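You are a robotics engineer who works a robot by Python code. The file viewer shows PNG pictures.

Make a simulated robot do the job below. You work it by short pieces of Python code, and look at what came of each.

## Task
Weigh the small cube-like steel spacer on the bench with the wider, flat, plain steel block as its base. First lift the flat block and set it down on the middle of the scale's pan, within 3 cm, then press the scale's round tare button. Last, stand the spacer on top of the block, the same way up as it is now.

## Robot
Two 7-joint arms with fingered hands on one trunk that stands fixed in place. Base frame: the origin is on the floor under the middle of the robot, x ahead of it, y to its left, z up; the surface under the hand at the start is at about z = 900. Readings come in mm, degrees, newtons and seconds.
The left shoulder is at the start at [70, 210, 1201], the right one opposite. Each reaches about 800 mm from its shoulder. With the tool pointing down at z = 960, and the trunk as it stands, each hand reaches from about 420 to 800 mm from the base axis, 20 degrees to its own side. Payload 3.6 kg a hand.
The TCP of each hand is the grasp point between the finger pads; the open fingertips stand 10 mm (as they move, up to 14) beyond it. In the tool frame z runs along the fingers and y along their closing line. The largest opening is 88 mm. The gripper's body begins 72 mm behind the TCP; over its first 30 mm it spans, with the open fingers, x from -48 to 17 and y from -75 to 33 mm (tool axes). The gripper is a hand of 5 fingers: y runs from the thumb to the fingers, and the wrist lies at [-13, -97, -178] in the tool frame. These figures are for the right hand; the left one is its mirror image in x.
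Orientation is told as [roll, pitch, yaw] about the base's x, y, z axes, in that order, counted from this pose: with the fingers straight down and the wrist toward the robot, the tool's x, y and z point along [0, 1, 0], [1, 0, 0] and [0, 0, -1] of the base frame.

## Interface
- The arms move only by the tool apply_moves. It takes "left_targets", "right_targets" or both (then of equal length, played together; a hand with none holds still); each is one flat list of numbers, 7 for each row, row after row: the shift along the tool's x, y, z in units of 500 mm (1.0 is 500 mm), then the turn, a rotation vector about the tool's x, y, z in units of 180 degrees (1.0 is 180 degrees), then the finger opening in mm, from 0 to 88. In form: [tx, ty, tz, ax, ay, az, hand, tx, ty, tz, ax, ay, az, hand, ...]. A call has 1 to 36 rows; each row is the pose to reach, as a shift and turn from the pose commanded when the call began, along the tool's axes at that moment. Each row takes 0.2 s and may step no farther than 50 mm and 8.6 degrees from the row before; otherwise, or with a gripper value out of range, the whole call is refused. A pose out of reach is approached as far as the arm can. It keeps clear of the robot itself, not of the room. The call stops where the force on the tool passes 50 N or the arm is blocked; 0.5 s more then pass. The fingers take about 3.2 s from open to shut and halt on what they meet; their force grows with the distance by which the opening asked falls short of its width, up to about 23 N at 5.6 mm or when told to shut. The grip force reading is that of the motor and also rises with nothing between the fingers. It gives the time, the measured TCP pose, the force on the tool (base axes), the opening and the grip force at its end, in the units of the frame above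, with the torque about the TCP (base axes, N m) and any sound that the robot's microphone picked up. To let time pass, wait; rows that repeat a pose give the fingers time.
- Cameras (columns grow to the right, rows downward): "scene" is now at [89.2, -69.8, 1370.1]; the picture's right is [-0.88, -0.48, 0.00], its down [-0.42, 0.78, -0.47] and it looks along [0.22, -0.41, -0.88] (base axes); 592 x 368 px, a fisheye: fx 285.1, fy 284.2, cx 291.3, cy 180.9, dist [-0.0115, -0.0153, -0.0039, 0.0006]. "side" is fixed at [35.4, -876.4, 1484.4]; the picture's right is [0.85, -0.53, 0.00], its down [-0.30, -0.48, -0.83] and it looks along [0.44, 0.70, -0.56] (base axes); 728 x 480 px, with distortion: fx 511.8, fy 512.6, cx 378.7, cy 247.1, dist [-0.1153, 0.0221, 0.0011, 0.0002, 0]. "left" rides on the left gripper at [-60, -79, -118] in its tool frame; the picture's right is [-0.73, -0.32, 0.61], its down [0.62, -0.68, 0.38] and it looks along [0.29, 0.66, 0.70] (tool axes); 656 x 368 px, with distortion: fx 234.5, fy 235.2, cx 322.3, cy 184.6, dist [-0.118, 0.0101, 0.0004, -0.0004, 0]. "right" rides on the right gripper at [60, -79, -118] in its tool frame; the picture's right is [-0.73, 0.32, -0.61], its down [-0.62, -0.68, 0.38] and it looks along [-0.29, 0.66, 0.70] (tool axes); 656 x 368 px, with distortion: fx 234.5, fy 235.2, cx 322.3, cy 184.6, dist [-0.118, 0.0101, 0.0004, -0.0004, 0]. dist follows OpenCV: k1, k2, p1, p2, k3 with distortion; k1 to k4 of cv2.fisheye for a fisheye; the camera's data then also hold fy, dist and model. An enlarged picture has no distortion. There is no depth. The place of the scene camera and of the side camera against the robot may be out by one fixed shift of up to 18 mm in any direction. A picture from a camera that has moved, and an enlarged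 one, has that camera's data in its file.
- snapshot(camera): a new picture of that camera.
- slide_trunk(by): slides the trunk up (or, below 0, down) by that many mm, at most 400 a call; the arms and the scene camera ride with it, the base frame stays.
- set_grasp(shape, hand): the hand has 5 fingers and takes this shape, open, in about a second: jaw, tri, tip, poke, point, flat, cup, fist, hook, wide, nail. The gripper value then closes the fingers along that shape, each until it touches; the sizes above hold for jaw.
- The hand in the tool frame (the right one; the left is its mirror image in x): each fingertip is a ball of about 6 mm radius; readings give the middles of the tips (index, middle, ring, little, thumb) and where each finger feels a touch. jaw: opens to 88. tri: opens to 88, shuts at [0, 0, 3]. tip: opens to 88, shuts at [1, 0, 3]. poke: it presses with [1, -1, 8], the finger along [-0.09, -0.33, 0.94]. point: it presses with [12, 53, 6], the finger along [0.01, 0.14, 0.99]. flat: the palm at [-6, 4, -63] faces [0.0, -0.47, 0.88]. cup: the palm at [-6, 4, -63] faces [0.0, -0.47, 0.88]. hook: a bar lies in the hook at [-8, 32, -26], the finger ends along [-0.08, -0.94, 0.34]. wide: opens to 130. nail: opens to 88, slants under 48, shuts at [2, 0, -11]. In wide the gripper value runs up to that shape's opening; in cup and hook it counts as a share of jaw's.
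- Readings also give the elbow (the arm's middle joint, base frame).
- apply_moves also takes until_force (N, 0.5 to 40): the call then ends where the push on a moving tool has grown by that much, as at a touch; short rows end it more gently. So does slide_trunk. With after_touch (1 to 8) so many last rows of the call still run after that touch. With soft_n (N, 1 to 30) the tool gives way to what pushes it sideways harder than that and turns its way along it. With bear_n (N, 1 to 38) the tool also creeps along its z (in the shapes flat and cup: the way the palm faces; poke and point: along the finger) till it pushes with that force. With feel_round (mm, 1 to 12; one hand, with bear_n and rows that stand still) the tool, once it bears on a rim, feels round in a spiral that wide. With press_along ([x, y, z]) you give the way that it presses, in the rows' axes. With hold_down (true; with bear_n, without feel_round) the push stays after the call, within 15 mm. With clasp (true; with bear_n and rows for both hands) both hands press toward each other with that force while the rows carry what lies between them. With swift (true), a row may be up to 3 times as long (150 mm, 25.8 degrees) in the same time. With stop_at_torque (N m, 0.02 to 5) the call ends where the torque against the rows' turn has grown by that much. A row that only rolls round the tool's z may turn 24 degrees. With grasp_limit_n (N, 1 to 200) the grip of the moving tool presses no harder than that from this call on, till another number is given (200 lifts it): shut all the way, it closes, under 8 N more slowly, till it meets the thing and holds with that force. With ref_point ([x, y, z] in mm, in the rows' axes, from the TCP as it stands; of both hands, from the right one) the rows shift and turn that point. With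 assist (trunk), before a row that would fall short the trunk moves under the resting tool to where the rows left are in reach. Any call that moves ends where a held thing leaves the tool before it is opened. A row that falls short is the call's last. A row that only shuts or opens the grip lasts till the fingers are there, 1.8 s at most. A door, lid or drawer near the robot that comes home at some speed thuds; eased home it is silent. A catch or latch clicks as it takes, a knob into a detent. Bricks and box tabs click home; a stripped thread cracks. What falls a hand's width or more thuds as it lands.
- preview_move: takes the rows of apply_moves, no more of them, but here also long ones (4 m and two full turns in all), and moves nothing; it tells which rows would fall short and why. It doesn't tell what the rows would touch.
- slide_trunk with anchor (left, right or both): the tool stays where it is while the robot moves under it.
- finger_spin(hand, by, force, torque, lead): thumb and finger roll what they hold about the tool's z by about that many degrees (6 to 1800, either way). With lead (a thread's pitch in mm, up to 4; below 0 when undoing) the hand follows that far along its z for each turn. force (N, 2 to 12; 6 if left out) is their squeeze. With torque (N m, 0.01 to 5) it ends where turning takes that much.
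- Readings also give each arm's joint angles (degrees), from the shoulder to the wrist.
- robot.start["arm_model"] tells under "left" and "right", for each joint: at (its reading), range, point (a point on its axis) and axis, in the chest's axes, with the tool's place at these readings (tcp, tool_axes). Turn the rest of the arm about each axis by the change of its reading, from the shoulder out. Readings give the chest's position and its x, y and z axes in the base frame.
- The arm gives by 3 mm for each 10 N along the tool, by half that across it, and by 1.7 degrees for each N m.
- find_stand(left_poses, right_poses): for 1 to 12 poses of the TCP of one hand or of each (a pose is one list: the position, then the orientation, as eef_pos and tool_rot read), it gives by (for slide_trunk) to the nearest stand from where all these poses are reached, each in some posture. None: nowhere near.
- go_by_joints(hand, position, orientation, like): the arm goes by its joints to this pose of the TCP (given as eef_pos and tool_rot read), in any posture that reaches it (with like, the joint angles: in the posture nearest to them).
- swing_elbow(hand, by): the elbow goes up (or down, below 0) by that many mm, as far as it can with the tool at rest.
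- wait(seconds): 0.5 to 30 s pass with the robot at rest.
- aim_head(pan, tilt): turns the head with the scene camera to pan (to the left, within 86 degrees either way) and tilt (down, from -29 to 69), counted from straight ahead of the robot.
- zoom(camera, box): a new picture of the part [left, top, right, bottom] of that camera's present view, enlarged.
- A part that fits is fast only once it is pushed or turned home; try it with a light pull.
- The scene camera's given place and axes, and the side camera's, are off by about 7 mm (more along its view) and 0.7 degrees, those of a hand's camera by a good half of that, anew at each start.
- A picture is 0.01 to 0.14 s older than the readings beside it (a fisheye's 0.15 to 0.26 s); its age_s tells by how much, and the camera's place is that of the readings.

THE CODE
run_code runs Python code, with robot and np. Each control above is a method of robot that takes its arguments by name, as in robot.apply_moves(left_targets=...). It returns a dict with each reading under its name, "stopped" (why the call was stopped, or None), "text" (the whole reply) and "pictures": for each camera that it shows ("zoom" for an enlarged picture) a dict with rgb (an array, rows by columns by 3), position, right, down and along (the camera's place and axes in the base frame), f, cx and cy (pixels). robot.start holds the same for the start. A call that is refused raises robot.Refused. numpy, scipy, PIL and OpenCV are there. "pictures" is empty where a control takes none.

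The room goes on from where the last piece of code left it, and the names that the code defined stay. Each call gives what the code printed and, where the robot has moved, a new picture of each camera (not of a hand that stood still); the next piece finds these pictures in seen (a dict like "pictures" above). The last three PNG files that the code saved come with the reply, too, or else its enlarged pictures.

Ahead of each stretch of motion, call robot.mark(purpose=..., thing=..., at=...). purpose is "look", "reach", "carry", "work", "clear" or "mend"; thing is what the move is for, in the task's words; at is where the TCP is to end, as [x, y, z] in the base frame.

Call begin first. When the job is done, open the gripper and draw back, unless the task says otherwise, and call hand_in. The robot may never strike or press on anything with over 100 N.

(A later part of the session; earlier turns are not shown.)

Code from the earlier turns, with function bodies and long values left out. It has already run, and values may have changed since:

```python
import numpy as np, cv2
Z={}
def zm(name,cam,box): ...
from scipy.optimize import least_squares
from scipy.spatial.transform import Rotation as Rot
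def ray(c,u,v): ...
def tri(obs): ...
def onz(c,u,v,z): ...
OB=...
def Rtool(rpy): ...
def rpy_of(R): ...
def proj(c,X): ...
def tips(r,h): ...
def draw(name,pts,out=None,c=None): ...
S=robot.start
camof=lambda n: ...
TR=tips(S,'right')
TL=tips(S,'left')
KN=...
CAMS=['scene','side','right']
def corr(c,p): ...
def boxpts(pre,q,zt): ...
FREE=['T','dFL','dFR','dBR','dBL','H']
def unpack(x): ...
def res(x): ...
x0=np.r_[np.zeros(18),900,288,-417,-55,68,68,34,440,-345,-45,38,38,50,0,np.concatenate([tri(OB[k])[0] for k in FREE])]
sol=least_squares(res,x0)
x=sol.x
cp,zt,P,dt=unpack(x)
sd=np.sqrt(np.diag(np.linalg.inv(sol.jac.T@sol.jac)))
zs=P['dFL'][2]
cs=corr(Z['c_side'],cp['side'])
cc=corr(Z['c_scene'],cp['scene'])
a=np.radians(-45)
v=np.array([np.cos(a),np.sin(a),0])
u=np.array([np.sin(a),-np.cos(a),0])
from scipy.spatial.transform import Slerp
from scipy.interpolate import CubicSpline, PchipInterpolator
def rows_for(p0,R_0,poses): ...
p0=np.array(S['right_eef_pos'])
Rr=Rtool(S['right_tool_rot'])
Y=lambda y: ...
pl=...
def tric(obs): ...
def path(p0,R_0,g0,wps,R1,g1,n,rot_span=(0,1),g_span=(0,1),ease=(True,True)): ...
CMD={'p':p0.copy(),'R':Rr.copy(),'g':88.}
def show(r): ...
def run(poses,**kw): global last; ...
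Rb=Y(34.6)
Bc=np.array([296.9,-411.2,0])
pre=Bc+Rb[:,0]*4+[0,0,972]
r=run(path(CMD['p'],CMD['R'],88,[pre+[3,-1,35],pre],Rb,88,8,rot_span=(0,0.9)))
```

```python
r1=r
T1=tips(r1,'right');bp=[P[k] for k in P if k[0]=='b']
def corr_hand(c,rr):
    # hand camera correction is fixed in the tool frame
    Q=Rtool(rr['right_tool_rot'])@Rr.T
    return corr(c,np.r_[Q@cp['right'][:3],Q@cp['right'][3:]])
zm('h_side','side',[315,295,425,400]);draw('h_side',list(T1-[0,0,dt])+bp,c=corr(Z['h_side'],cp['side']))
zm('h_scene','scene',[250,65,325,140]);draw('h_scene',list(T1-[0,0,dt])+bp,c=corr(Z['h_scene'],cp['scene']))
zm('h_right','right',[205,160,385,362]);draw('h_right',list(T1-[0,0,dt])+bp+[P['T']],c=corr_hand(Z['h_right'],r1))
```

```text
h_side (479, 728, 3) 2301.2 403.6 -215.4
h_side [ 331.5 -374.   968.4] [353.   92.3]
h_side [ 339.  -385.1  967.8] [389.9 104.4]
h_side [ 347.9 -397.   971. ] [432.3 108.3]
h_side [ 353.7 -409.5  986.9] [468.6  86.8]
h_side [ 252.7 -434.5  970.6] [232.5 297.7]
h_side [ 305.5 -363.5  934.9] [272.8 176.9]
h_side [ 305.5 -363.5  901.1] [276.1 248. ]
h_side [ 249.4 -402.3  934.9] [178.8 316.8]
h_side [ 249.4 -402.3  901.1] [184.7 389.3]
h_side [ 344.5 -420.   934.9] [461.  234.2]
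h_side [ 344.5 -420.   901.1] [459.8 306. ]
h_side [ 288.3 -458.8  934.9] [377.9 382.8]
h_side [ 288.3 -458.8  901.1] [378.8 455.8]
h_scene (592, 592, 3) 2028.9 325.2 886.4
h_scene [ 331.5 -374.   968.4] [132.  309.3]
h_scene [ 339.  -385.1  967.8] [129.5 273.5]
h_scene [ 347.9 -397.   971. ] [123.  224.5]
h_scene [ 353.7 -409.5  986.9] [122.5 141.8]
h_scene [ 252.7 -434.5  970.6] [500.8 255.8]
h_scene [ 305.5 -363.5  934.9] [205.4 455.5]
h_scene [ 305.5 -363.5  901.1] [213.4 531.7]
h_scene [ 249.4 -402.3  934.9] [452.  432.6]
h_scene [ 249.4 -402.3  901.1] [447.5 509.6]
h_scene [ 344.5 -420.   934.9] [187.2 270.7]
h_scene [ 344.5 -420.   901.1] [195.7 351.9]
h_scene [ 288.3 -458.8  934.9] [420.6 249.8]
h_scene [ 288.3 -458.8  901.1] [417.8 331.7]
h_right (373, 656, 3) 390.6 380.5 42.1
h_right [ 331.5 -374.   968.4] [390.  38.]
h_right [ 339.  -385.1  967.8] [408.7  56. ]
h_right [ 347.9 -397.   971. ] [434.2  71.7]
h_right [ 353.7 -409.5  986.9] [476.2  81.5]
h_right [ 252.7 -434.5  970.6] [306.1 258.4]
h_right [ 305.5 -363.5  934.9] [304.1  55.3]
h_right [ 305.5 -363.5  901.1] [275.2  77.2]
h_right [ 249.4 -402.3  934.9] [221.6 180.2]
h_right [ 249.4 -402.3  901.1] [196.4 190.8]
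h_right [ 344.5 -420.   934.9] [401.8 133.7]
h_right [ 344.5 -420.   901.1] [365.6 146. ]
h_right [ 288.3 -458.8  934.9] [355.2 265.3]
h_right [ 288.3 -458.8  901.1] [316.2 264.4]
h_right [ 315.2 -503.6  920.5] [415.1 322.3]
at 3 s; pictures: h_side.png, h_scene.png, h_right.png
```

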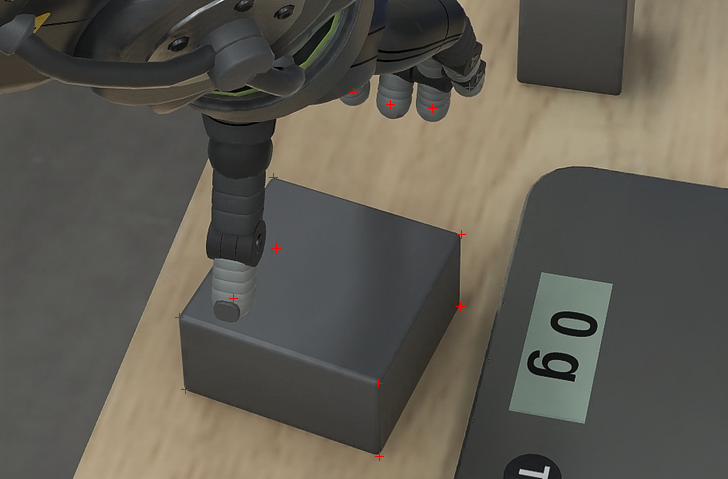

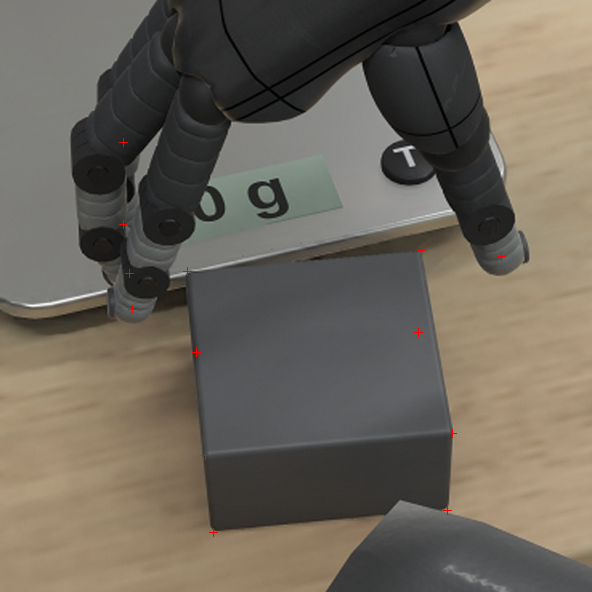

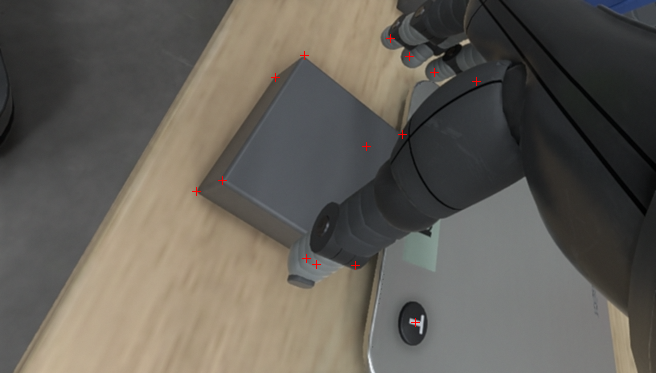

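```python
g=np.array([pre[0],pre[1],921.])
r=run(path(CMD['p'],CMD['R'],88,[g],Rb,88,4))
if not r['stopped'] and np.linalg.norm(r['right_contact_force'])<3:
    r=run([(g,Rb,0.)])
r2=r
T2=tips(r2,'right')
zm('h_side','side',[315,305,425,410]);draw('h_side',bp,c=corr(Z['h_side'],cp['side']))
zm('h_scene','scene',[250,65,325,140]);draw('h_scene',bp,c=corr(Z['h_scene'],cp['scene']))
zm('h_right','right',[205,140,405,362]);draw('h_right',bp,c=corr_hand(Z['h_right'],r2))
```

```text
time: 4.3
right_eef_pos: [292.3, -406.7, 921.9]
right_tool_rot: [0.0, 0.2, 34.7]
right_contact_force: [0.0, 0.3, 0.6]
right_ft_torque: [0.0, 0.05, 0.02]
right_width: 87.6
right_grip_force: 0.0
right_shape: jaw
right_fingertips: [[5.4, 49.8, 2.2], [-8.0, 49.7, 2.8], [-22.9, 50.2, -0.3], [-36.4, 47.8, -16.2], [0.5, -49.4, 0.4]]
right_joint angles: [60.0, 116.8, -92.5, 127.6, 111.8, -26.8, -44.9]
right_elbow: [-28.4, -499.2, 1255.2]
right joints allow a turn about the tool's z of: [10.0, -80.0]
chest position: [1.5, -2.4, 1200.5]
time: 6.0
right_eef_pos: [292.1, -406.7, 921.8]
right_tool_rot: [0.1, 0.3, 34.9]
right_contact_force: [-0.5, -0.6, 0.2]
right_mean force: [0.43, -0.09, 0.04]
right_ft_torque: [-0.01, 0.03, 0.16]
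right_width: 64.4
right_grip_force: 23.2
right_shape: jaw
right_fingertips: [[5.2, 37.3, 3.1], [-8.9, 39.2, 2.6], [-23.5, 39.4, -0.1], [-35.8, 40.4, -12.2], [-0.4, -38.3, 2.8]]
right_touch: [[4.9, 34.9, 3.0], [-9.3, 35.4, 2.6], [-23.2, 35.4, -0.3], [-36.1, 35.5, -12.7], [0.2, -35.2, 0.7]]
right_joint angles: [60.0, 116.7, -92.4, 127.5, 111.8, -27.1, -45.1]
right_elbow: [-28.4, -499.2, 1255.2]
right joints allow a turn about the tool's z of: [10.0, -80.0]
chest position: [1.5, -2.4, 1200.5]
h_side (479, 728, 3) 2295.2 403.5 -259.8
h_side [ 305.5 -363.5  934.9] [273.  131.5]
h_side [ 305.5 -363.5  901.1] [276.3 202.4]
h_side [ 249.4 -402.3  934.9] [179.3 271. ]
h_side [ 249.4 -402.3  901.1] [185.2 343.4]
h_side [ 344.5 -420.   934.9] [460.7 188.6]
h_side [ 344.5 -420.   901.1] [459.5 260.2]
h_side [ 288.3 -458.8  934.9] [377.9 336.8]
h_side [ 288.3 -458.8  901.1] [378.8 409.6]
h_scene (592, 592, 3) 2028.9 325.2 886.4
h_scene [ 305.5 -363.5  934.9] [205.4 455.6]
h_scene [ 305.5 -363.5  901.1] [213.4 531.8]
h_scene [ 249.4 -402.3  934.9] [452.  432.7]
h_scene [ 249.4 -402.3  901.1] [447.5 509.7]
h_scene [ 344.5 -420.   934.9] [187.2 270.8]
h_scene [ 344.5 -420.   901.1] [195.7 352. ]
h_scene [ 288.3 -458.8  934.9] [420.7 249.8]
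h_scene [ 288.3 -458.8  901.1] [417.9 331.8]
h_right (373, 656, 3) 357.4 358.9 70.2
h_right [ 305.5 -363.5  934.9] [344.1  41.2]
h_right [ 305.5 -363.5  901.1] [306.  70.]
h_right [ 249.4 -402.3  934.9] [267.8 171.2]
h_right [ 249.4 -402.3  901.1] [230.1 187.5]
h_right [ 344.5 -420.   934.9] [443.7 131.1]
h_right [ 344.5 -420.   901.1] [397.7 146.8]
h_right [ 288.3 -458.8  934.9] [411.7 272.8]
h_right [ 288.3 -458.8  901.1] [357.3 272. ]
at 6 s; pictures: scene, right, side, h_side.png, h_scene.png, h_right.png
```

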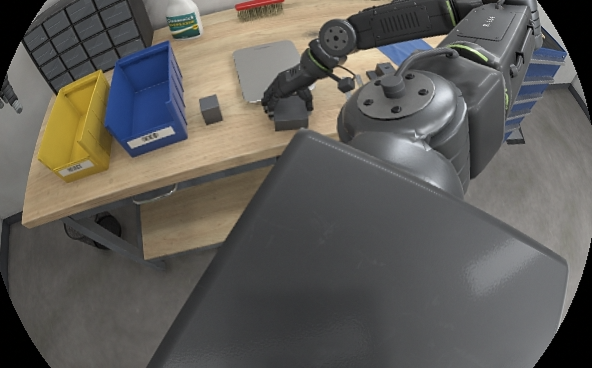

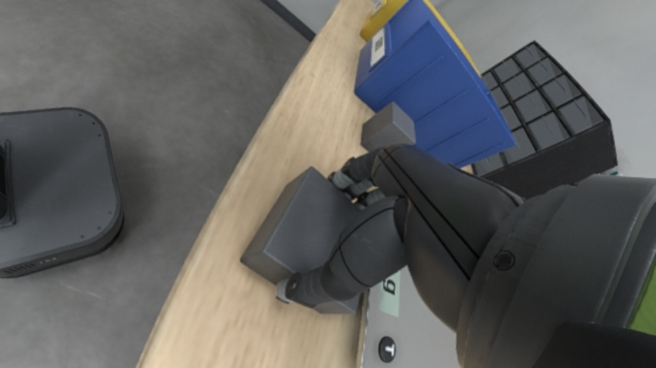

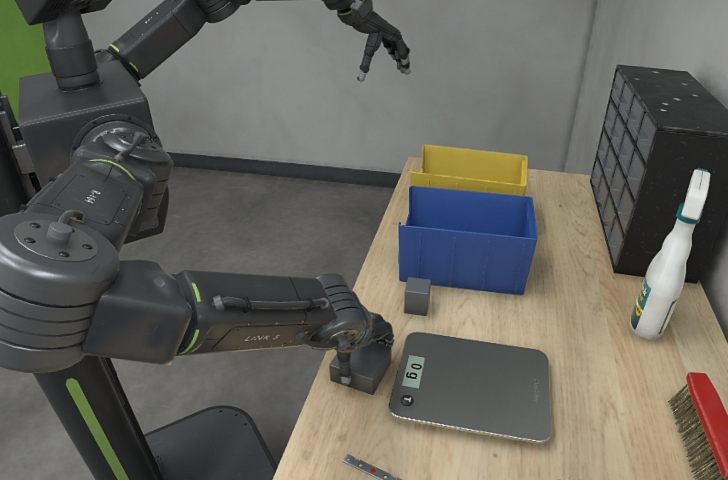

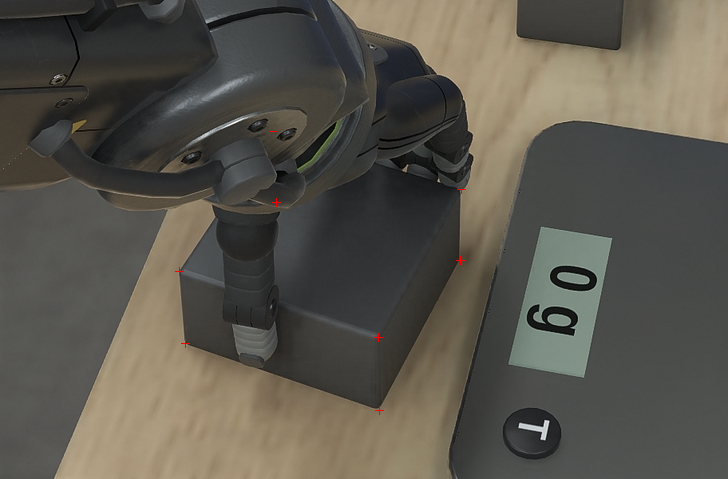

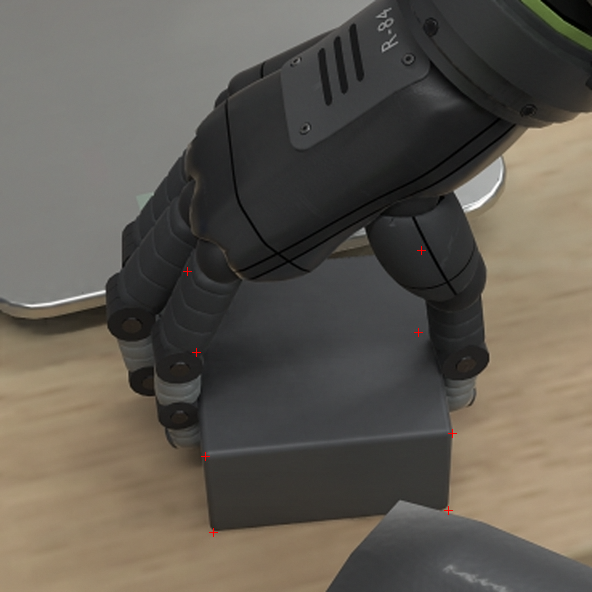

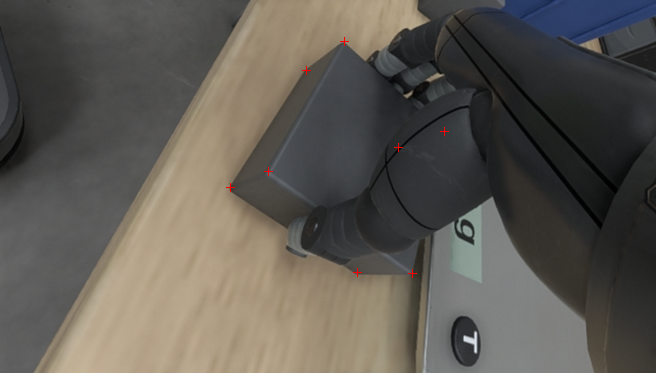

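```python
Boff=Rtool(r2['right_tool_rot']).T@(np.array([296.9,-411.2,901.1])-np.array(r2['right_eef_pos']));print('block base in tool',Boff)
PAN=v*670+u*79.3;print(PAN)
Rp=Y(44.)
place=np.r_[PAN[:2],918.6]-Rp@Boff;print(place)
robot.mark(purpose='carry',thing='flat steel block',at=[float(a) for a in place])
r=run(path(CMD['p'],CMD['R'],0,[g+[0,0,48]],Rb,0,5));r3=r
def held(rr,r_ref,pts):
    A=Rtool(r_ref['right_tool_rot']);B=Rtool(rr['right_tool_rot'])
    return [np.array(rr['right_eef_pos'])+B@A.T@(X-np.array(r_ref['right_eef_pos'])) for X in pts]
import io,contextlib
def views(rr,pts,bs,bc,br):
    with contextlib.redirect_stdout(io.StringIO()):
        zm('h_side','side',bs);draw('h_side',pts,c=corr(Z['h_side'],cp['side']))
        zm('h_scene','scene',bc);draw('h_scene',pts,c=corr(Z['h_scene'],cp['scene']))
        zm('h_right','right',br);draw('h_right',pts,c=corr_hand(Z['h_right'],rr))
views(r3,held(r3,r2,bp),[310,285,430,400],[250,65,325,140],[205,140,405,362])
```

```text
block base in tool [-6.47  1.47 20.68]
[ 417.69 -529.84    0.  ]
[ 412.13 -526.2   939.28]
time: 7.6
right_eef_pos: [294.1, -407.4, 969.4]
right_tool_rot: [0.3, 0.2, 34.8]
right_contact_force: [0.5, 0.5, -12.9]
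right_ft_torque: [0.02, 0.01, -0.01]
right_width: 64.3
right_grip_force: 22.7
right_shape: jaw
right_fingertips: [[4.8, 38.5, 3.0], [-8.9, 39.2, 2.6], [-23.5, 39.4, -0.1], [-36.1, 38.6, -10.8], [1.0, -37.7, 2.8]]
right_touch: [[6.4, 36.0, 4.3], [-9.3, 35.3, 2.8], [-23.0, 35.2, 0.5], [-36.6, 34.9, -8.7], [1.0, -34.0, 0.7]]
right_joint angles: [61.6, 121.6, -84.5, 130.5, 115.0, -34.8, -42.2]
right_elbow: [-46.9, -487.9, 1269.7]
right joints allow a turn about the tool's z of: [10.0, -70.0]
chest position: [3.3, -4.2, 1201.9]
at 8 s; pictures: scene, right, side, h_side.png, h_scene.png, h_right.png
```

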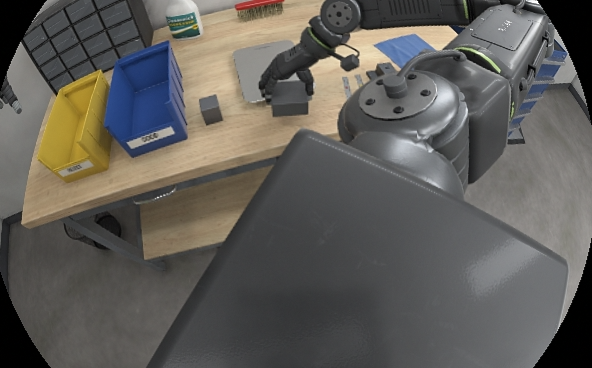

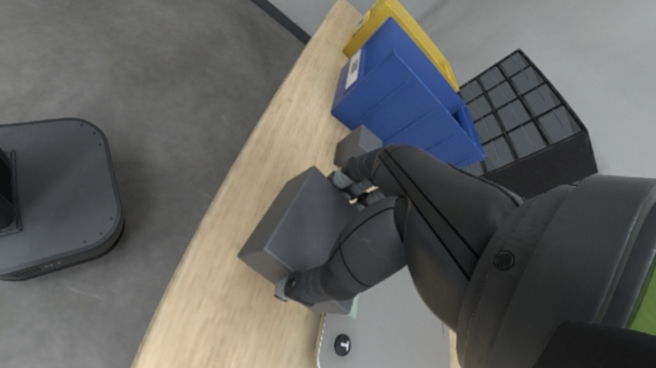

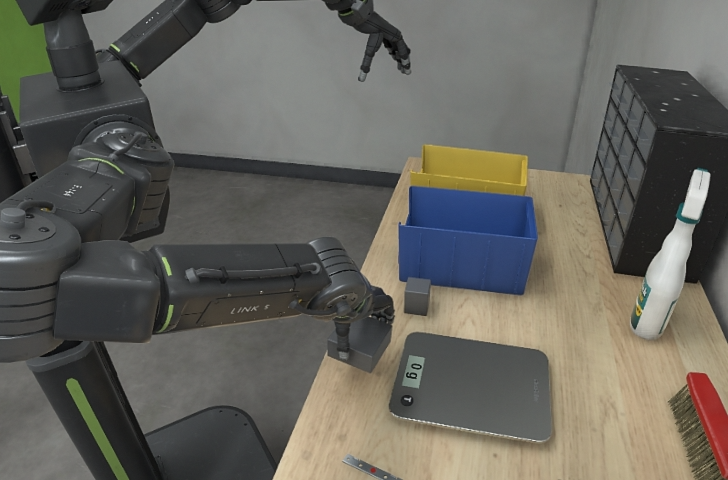

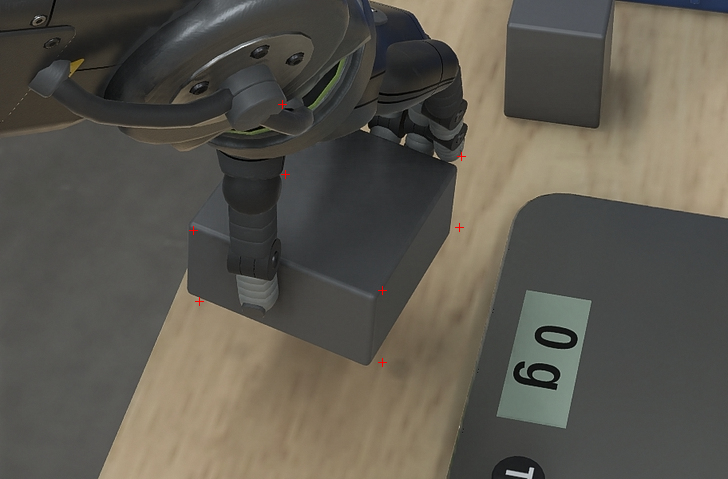

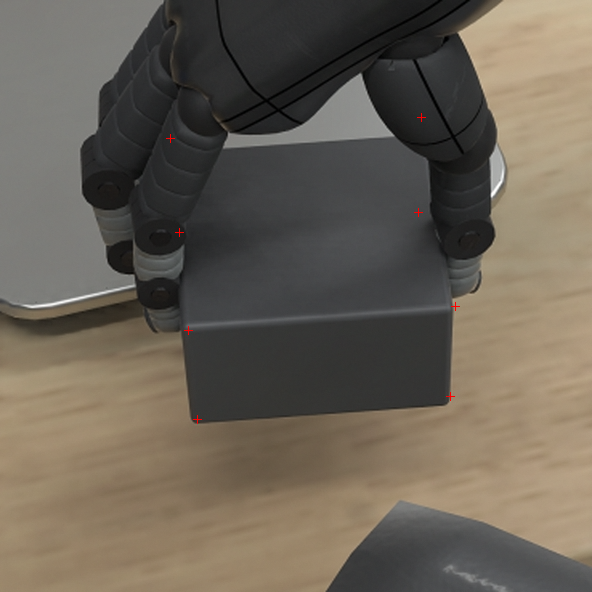

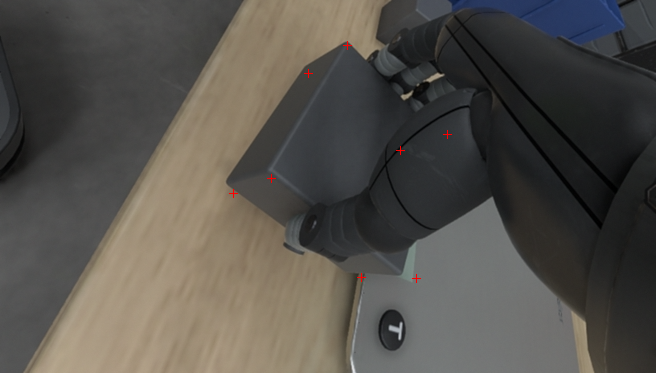

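```python
def fitpose(rr,obs,pre_,dims,c0,yaw0):
    loc=boxpts(pre_,[0,0,0,*dims],0)
    cams={'side':corr(Z['h_side'],cp['side']),'scene':corr(Z['h_scene'],cp['scene']),'right':corr_hand(Z['h_right'],rr)}
    def rs(q):
        R=(Rot.from_rotvec(np.radians([q[3],q[4],0]))*Rot.from_euler('z',q[5],degrees=True)).as_matrix();o=[]
        for cn,k,uv in obs:
            oo,d=ray(cams[cn],*uv);o.extend(np.cross(q[:3]+R@loc[pre_+k]-oo,d))
        return o
    s=least_squares(rs,np.r_[c0,0,0,yaw0]);return s.x,np.sqrt(2*s.cost/len(obs))
obs=[('side','FRt',(189,222)),('side','FRb',(187,291)),('side','BRt',(373,295)),('side','BRb',(370,366)),('side','BLt',(457,166)),('side','BLb',(451,234)),
('scene','FLt',(184,324)),('scene','FRt',(451,305)),('scene','FLb',(192,423)),('scene','FRb',(448,405)),
('right','FLt',(347,41)),('right','FRt',(273,170)),('right','FRb',(226,184)),('right','FLb',(305,68)),('right','BRt',(404,276))]
q,e=fitpose(r3,obs,'b',x[22:25],[297,-411,948],-55);print(q,e)
R3=Rtool(r3['right_tool_rot']);Boff=R3.T@(q[:3]-np.array(r3['right_eef_pos']));print(Boff, R3.T@np.r_[q[3:5],0])
Rblk=(Rot.from_rotvec(np.radians([q[3],q[4],0]))*Rot.from_euler('z',q[5],degrees=True)).as_matrix()
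Rp=Rot.from_euler('z',-46,degrees=True).as_matrix()@Rblk.T@R3;print(rpy_of(Rp))
place=np.r_[PAN[:2],918.6]-Rp@Boff;print(place)
carry=path(CMD['p'],CMD['R'],0,[0.5*(CMD['p']+place)+[0,0,16],place+[-8,8,24],place+[0,0,9]],Rp,0,12)
print(robot.preview_move(right_targets=rows_for(CMD['p'],CMD['R'],carry+[(place,Rp,0)]))['text'])
```

```text
[ 296.72 -408.57  947.81    3.6     2.92  -56.94] 0.5642326484677954
[-2.57  1.57 21.57] [ 0.35  4.62 -0.01]
[-4.32 -0.15 45.74]
[ 413.56 -528.07  939.91]
every row is in reach
right fingertips at the last pose, as now bent (base frame): [[436.0, -496.0, 938.0], [446.0, -506.0, 939.0], [456.0, -515.0, 943.0], [464.0, -525.0, 955.0], [385.0, -554.0, 938.0]]
at 8 s; pictures: scene, side
```

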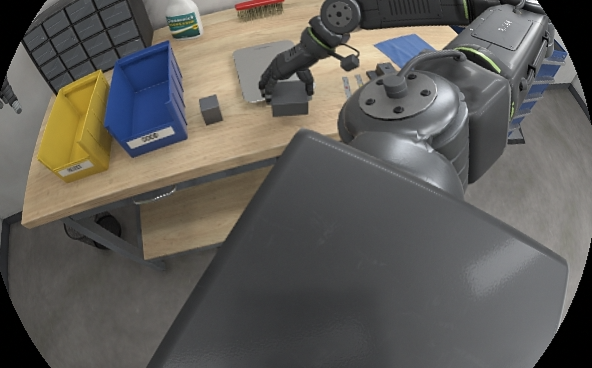

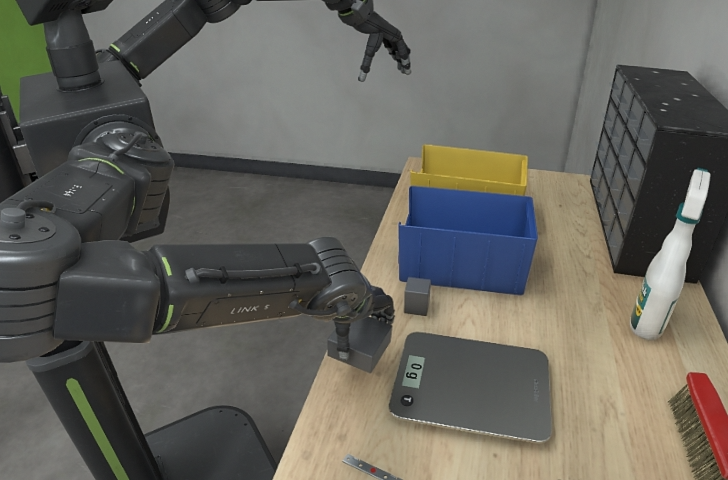

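```python
robot.mark(purpose='carry',thing='flat steel block',at=[float(a) for a in place])
r=run(carry)
if not r['stopped'] and r['right_contact_force'][2]<-9:
    r=run([(place+[0,0,dz],Rp,0) for dz in (6,3.5,1.5,0,-1.2,-2.4,-3.6,-4.8,-6)],until_force=10)
r4=r
bp3=[q[:3]+Rblk@X for X in boxpts('b',[0,0,0,*x[22:25]],0).values()]
views(r4,held(r4,r3,bp3),[380,315,565,450],[225,32,325,115],[205,140,405,362])
```

```text
time: 11.4
right_eef_pos: [412.8, -526.2, 949.7]
right_tool_rot: [-4.2, -0.1, 45.6]
right_contact_force: [-0.1, -0.6, -13.5]
right_ft_torque: [0.06, 0.05, 0.01]
right_width: 65.4
right_grip_force: 22.5
right_shape: jaw
right_fingertips: [[5.3, 39.2, 4.4], [-8.6, 39.2, 4.5], [-21.9, 39.1, -0.1], [-34.9, 35.2, -10.1], [0.3, -38.1, 3.3]]
right_touch: [[5.3, 36.2, 4.2], [-9.3, 36.4, 3.3], [-21.9, 36.1, -0.2], [-34.1, 34.8, -5.7], [-0.5, -34.2, 2.3]]
right_joint angles: [66.7, 96.2, -82.2, 87.3, 127.8, -53.6, -71.8]
right_elbow: [66.1, -518.5, 1207.6]
right joints allow a turn about the tool's z of: [30.0, -30.0]
chest position: [5.3, -4.2, 1200.7]
time: 13.6
right_eef_pos: [412.3, -528.0, 942.3]
right_tool_rot: [-4.9, -0.6, 45.9]
right_contact_force: [-1.2, 1.0, -7.6]
right_ft_torque: [-0.05, -0.08, -0.01]
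right_width: 66.4
right_grip_force: 22.4
right_shape: jaw
right_fingertips: [[6.2, 38.0, 4.2], [-8.6, 39.2, 4.5], [-23.3, 39.3, -0.3], [-33.1, 34.9, -10.5], [0.3, -38.1, 3.3]]
right_touch: [[5.5, 34.3, 4.0], [-9.4, 35.4, 3.8], [-23.1, 35.1, -0.7], [-34.1, 35.9, -7.0], [1.4, -35.3, 1.1]]
right_joint angles: [66.0, 96.0, -83.2, 86.9, 129.5, -51.9, -74.5]
right_elbow: [67.4, -518.0, 1207.9]
right joints allow a turn about the tool's z of: [30.0, -30.0]
chest position: [3.3, -3.9, 1201.5]
stopped in row 9 (right hand): the force on the tool changed by as much as was asked; the commanded pose now lies on the row's line, as far along as the tool got
at 14 s; pictures: scene, right, side, h_side.png, h_scene.png, h_right.png
```

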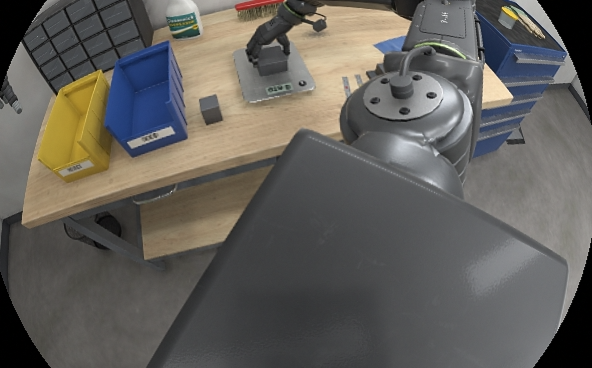

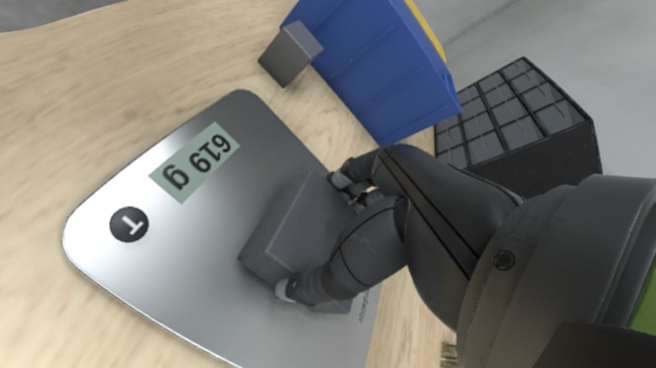

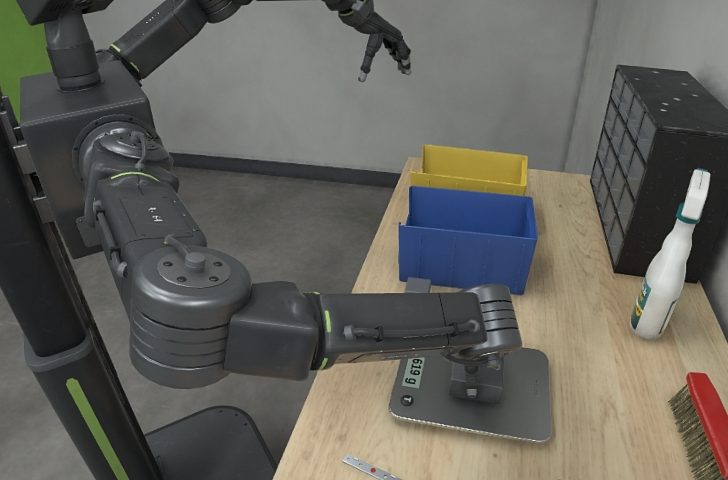

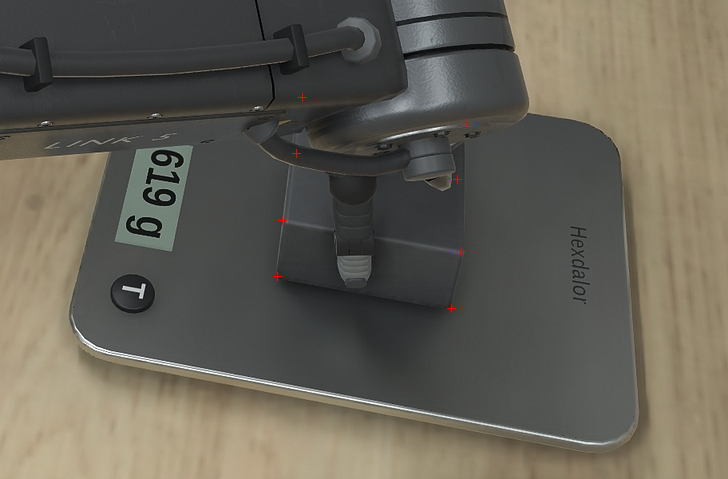

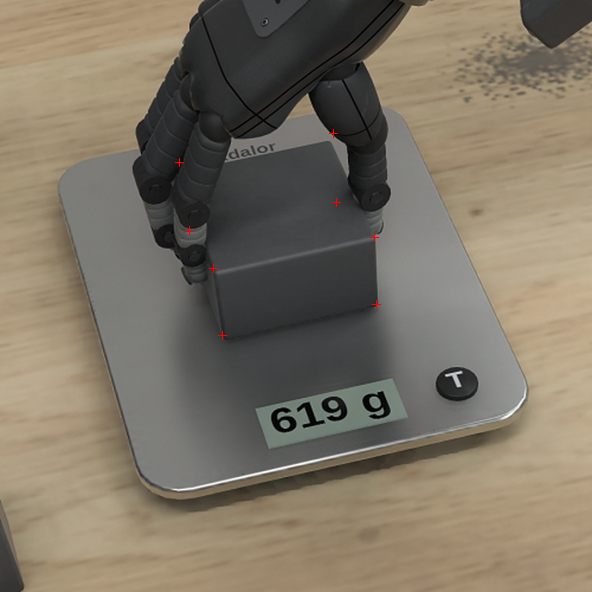

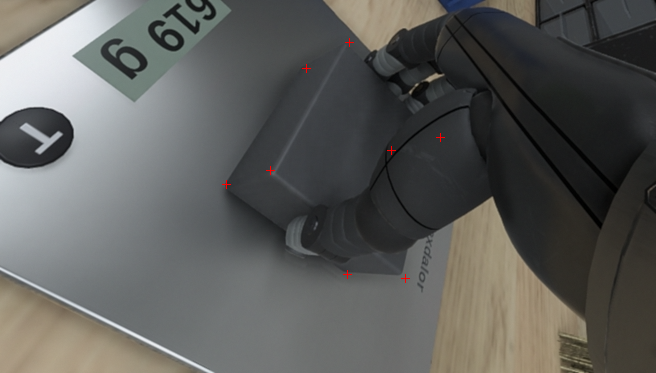

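```python
CMD.update(p=np.array([place[0],place[1],r4['right_eef_pos'][2]]),R=Rp)
pz=CMD['p']+[0,0,-1.5]
robot.mark(purpose='clear',thing='flat steel block',at=[float(a) for a in pz+[0,0,38]])
r=run([(pz,Rp,0.),(pz,Rp,86.)])
assert r['right_width']>82
Tb=P['T'].copy();Rt=Y(0)
press=Tb-Rt@np.array([1,-1,8.]);hov=np.r_[press[:2],975.];print(press)
robot.mark(purpose='reach',thing="scale's round tare button",at=[float(a) for a in hov])
ps=path(CMD['p'],CMD['R'],86,[pz+[0,0,20],pz+[-4,1,38],0.5*(pz+hov)+[0,0,30],hov],Rt,86,12,rot_span=(0.33,1))
for p_,R_,g_ in ps: print(p_,rpy_of(R_))
r=run(ps)
if not r['stopped']:
    r=robot.set_grasp(shape='poke',hand='right');show(r)
r5=r
views(r5,list(tips(r5,'right'))+[Tb],[370,315,565,450],[225,32,335,115],[205,140,405,362])
```

```text
time: 16.1
right_eef_pos: [412.4, -528.1, 941.1]
right_tool_rot: [-4.1, -0.3, 45.8]
right_contact_force: [-0.4, 0.2, 0.2]
right_ft_torque: [0.0, -0.01, 0.0]
right_width: 86.2
right_grip_force: 0.1
right_shape: jaw
right_fingertips: [[5.2, 47.9, 2.6], [-8.2, 49.4, 3.0], [-23.0, 48.8, -0.5], [-36.2, 46.8, -15.4], [0.0, -49.6, 1.8]]
right_joint angles: [65.7, 95.3, -83.3, 85.8, 129.7, -52.6, -74.6]
right_elbow: [72.0, -519.2, 1206.0]
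right joints allow a turn about the tool's z of: [30.0, -30.0]
chest position: [2.3, -3.2, 1202.1]
[ 316.2  -504.57  928.54]
[ 413.56 -528.07  945.29] [-4.32 -0.15 45.74]
[ 413.56 -528.07  953.55] [-4.32 -0.15 45.74]
[ 413.3  -528.01  965.12] [-4.32 -0.15 45.74]
[ 409.85 -527.15  978.42] [-4.31 -0.15 45.62]
[ 400.36 -524.84  983.27] [-3.96 -0.27 41.73]
[ 383.3  -520.74  986.61] [-3.44 -0.4  36.27]
[ 365.78 -516.54  987.9 ] [-2.82 -0.49 29.75]
[ 351.49 -513.09  986.89] [-2.13 -0.51 22.72]
[ 338.69 -510.    984.08] [-1.46 -0.44 15.71]
[ 328.08 -507.44  980.43] [-0.84 -0.31  9.23]
[ 320.36 -505.57  977.06] [-0.34 -0.14  3.82]
[ 316.2  -504.57  975.  ] [-0.  0.  0.]
time: 19.2
right_eef_pos: [315.2, -505.0, 973.1]
right_tool_rot: [0.2, -0.1, 0.0]
right_contact_force: [0.3, -0.6, 0.5]
right_ft_torque: [0.03, 0.01, 0.04]
right_width: 86.2
right_grip_force: 0.1
right_shape: jaw
right_fingertips: [[5.2, 47.9, 2.6], [-8.2, 49.4, 3.0], [-23.0, 48.8, -0.5], [-36.2, 46.8, -15.4], [0.0, -49.6, 1.8]]
right_joint angles: [48.4, 123.2, -78.0, 121.8, 98.7, -21.6, -2.3]
right_elbow: [-31.7, -483.9, 1301.7]
right joints allow a turn about the tool's z of: [0.0, 0.0]
chest position: [2.0, -2.1, 1200.8]
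time: 20.8
right_eef_pos: [315.2, -504.5, 973.2]
right_tool_rot: [0.2, -0.1, -0.1]
right_contact_force: [0.0, -0.4, 0.0]
right_ft_torque: [0.02, 0.04, 0.0]
right_width: 0.0
right_grip_force: 0.0
right_shape: poke
right_fingertips: [[1.6, 4.5, 4.2], [-7.0, -1.2, -34.5], [-22.6, -6.5, -43.3], [-32.6, -7.0, -46.7], [10.8, 1.0, -30.6]]
right_joint angles: [48.3, 123.2, -77.8, 122.0, 98.3, -21.5, -1.7]
right_elbow: [-31.7, -483.9, 1301.7]
chest position: [2.0, -2.0, 1200.8]
at 21 s; pictures: scene, right, side, h_side.png, h_scene.png, h_right.png
```

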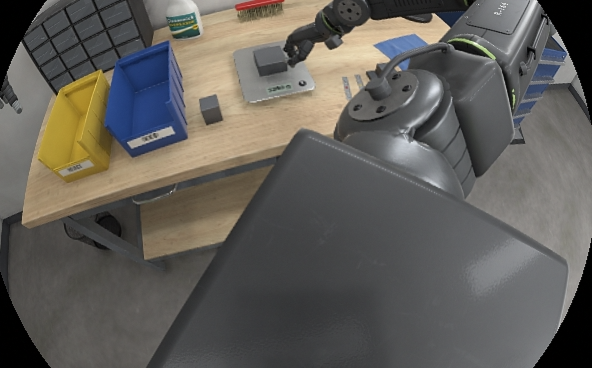

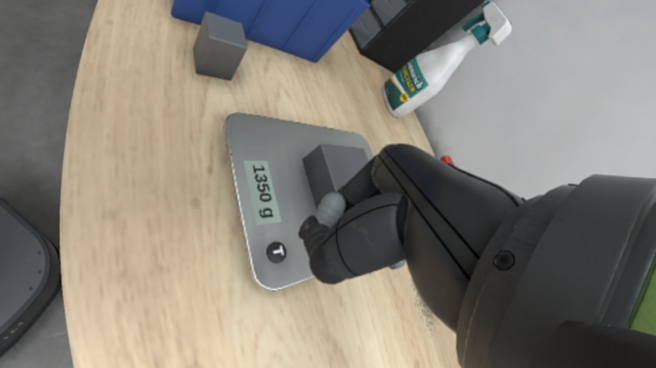

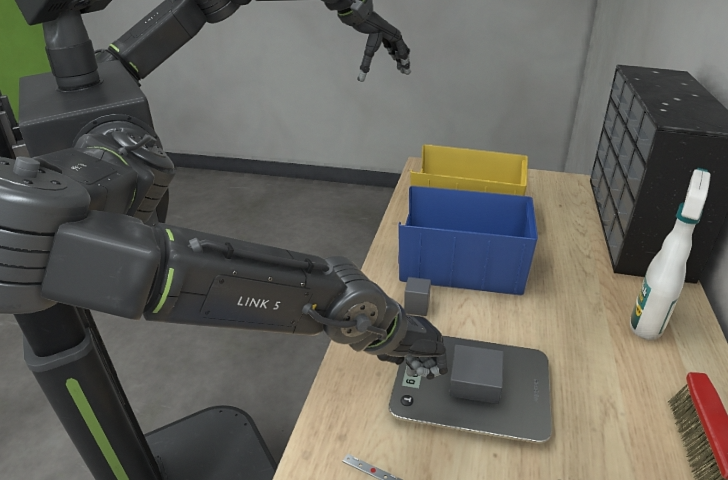

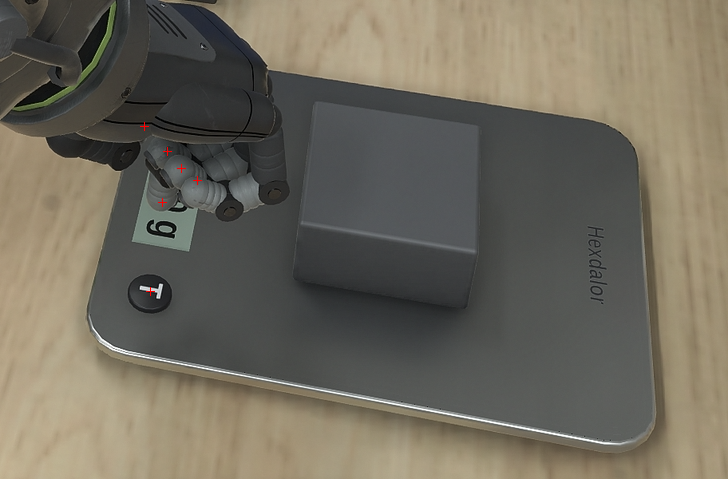

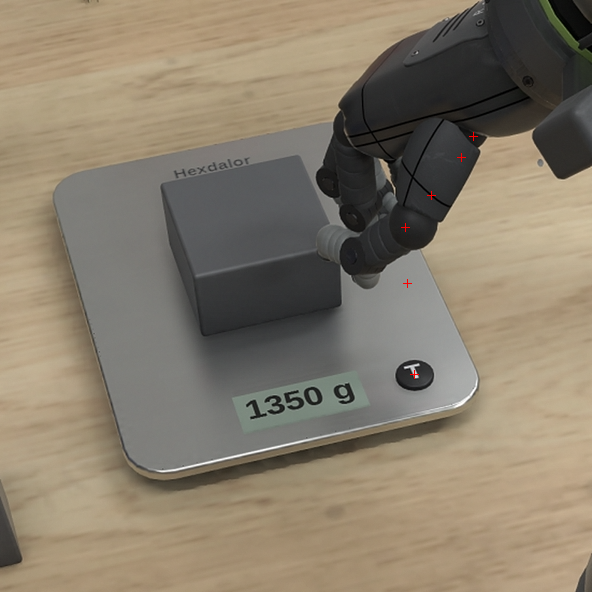

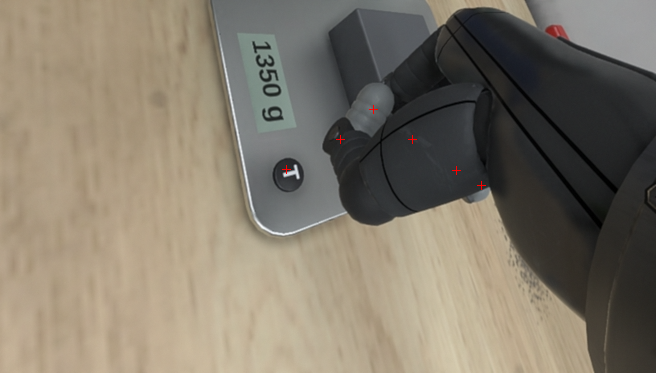

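```python
print(tips(r5,'right'))
views(r5,list(tips(r5,'right'))+[Tb],[375,330,475,412],[270,35,330,95],[255,170,365,290])
print(Z['h_scene']['position'],Z['h_scene']['along'],Z['h_scene']['age_s'])
```

```text
[[ 319.71 -502.89  969.01]
 [ 313.93 -511.62 1007.67]
 [ 308.58 -527.24 1016.41]
 [ 308.06 -537.25 1019.77]
 [ 316.17 -493.81 1003.84]]
[  89.1  -70.1 1370.1] [ 0.22 -0.41 -0.88] 0.253
at 21 s; pictures: h_side.png, h_scene.png, h_right.png
```

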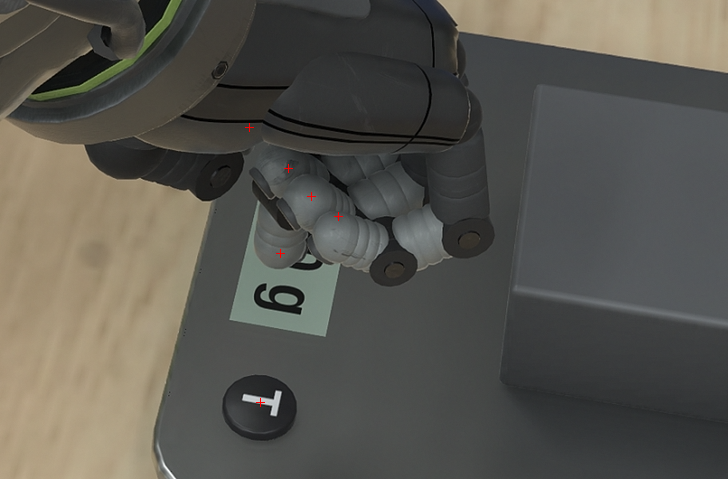

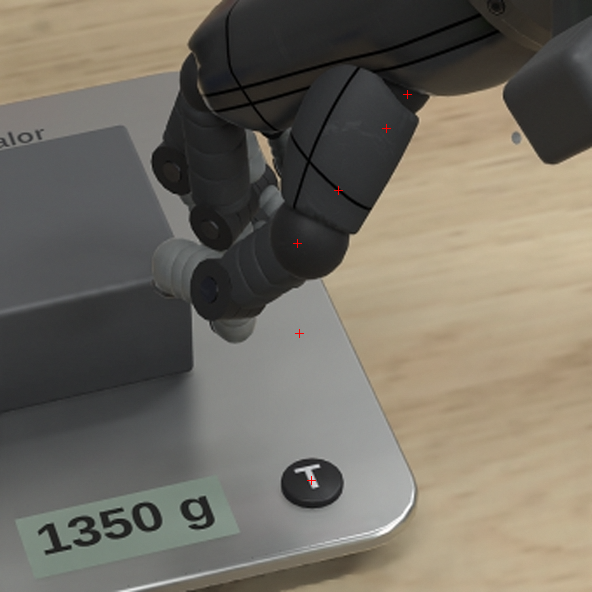

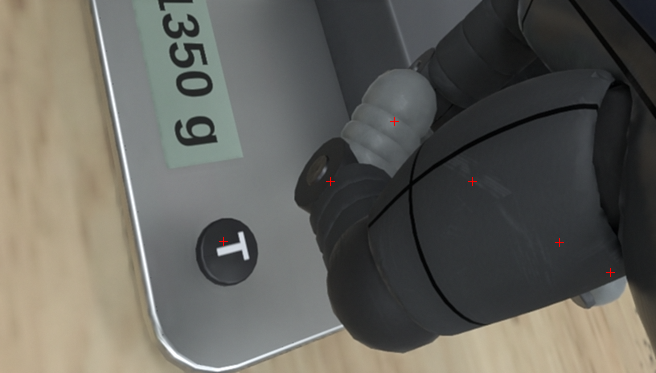

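```python
CMD.update(p=np.array(r5['right_eef_pos']))
press=np.array([Tb[0]-0.5,Tb[1]-1.5,Tb[2]+8.4])
robot.mark(purpose='work',thing="scale's round tare button",at=[float(a) for a in press])
r=run(path(CMD['p'],CMD['R'],0,[press+[0,0,6]],Rt,0,3))
ft=tips(r,'right')[0];print('tip',ft,'button',Tb)
if not r['stopped'] and np.linalg.norm(ft[:2]-Tb[:2])<4:
    dn=[(press+[0,0,dz],Rt,0.) for dz in (4,2.5,1.5,0.5,-0.5,-1.5,-2.5,-3.5,-4.5,-5.5,-6.5)]
    up=[(dn[-1][0]+[0,0,dz],Rt,0.) for dz in (6,20,40,56,64)]
    r=run(dn+up,until_force=5,after_touch=5)
r6=r
views(r6,[],[370,315,565,450],[225,32,335,115],[205,140,405,362])
```

```text
time: 21.9
right_eef_pos: [313.0, -504.6, 936.3]
right_tool_rot: [0.2, -0.1, -0.1]
right_contact_force: [0.1, -0.3, 0.0]
right_ft_torque: [0.03, 0.0, 0.04]
right_width: 0.0
right_grip_force: 0.0
right_shape: poke
right_fingertips: [[2.2, -0.4, 3.7], [-6.7, -2.8, -38.8], [-21.0, -6.2, -46.2], [-31.2, -7.2, -52.7], [4.9, -2.3, -35.3]]
right_joint angles: [45.0, 119.6, -81.8, 120.3, 90.4, -15.0, 3.8]
right_elbow: [-13.8, -491.9, 1292.9]
right joints allow a turn about the tool's z of: [0.0, 0.0]
chest position: [2.3, -2.2, 1200.8]
tip [ 312.61 -502.39  932.61] button [ 315.2  -503.57  920.54]
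time: 26.1
right_eef_pos: [314.4, -504.8, 984.3]
right_tool_rot: [0.1, -0.1, -0.1]
right_contact_force: [0.3, -0.3, 0.6]
right_ft_torque: [0.03, 0.0, 0.02]
right_width: 0.0
right_grip_force: 0.1
right_shape: poke
right_fingertips: [[2.3, -1.2, 2.0], [-6.7, -2.8, -38.8], [-21.0, -6.2, -46.2], [-31.2, -7.2, -52.7], [4.9, -2.3, -35.3]]
right_joint angles: [48.4, 124.4, -76.2, 122.2, 101.0, -23.0, -3.5]
right_elbow: [-37.8, -478.2, 1306.4]
right joints allow a turn about the tool's z of: [0.0, -80.0]
a touch in row 12; it went on from row 13
chest position: [2.0, -2.0, 1200.8]
heard: click
at 26 s; pictures: scene, right, side, h_side.png, h_scene.png, h_right.png
```

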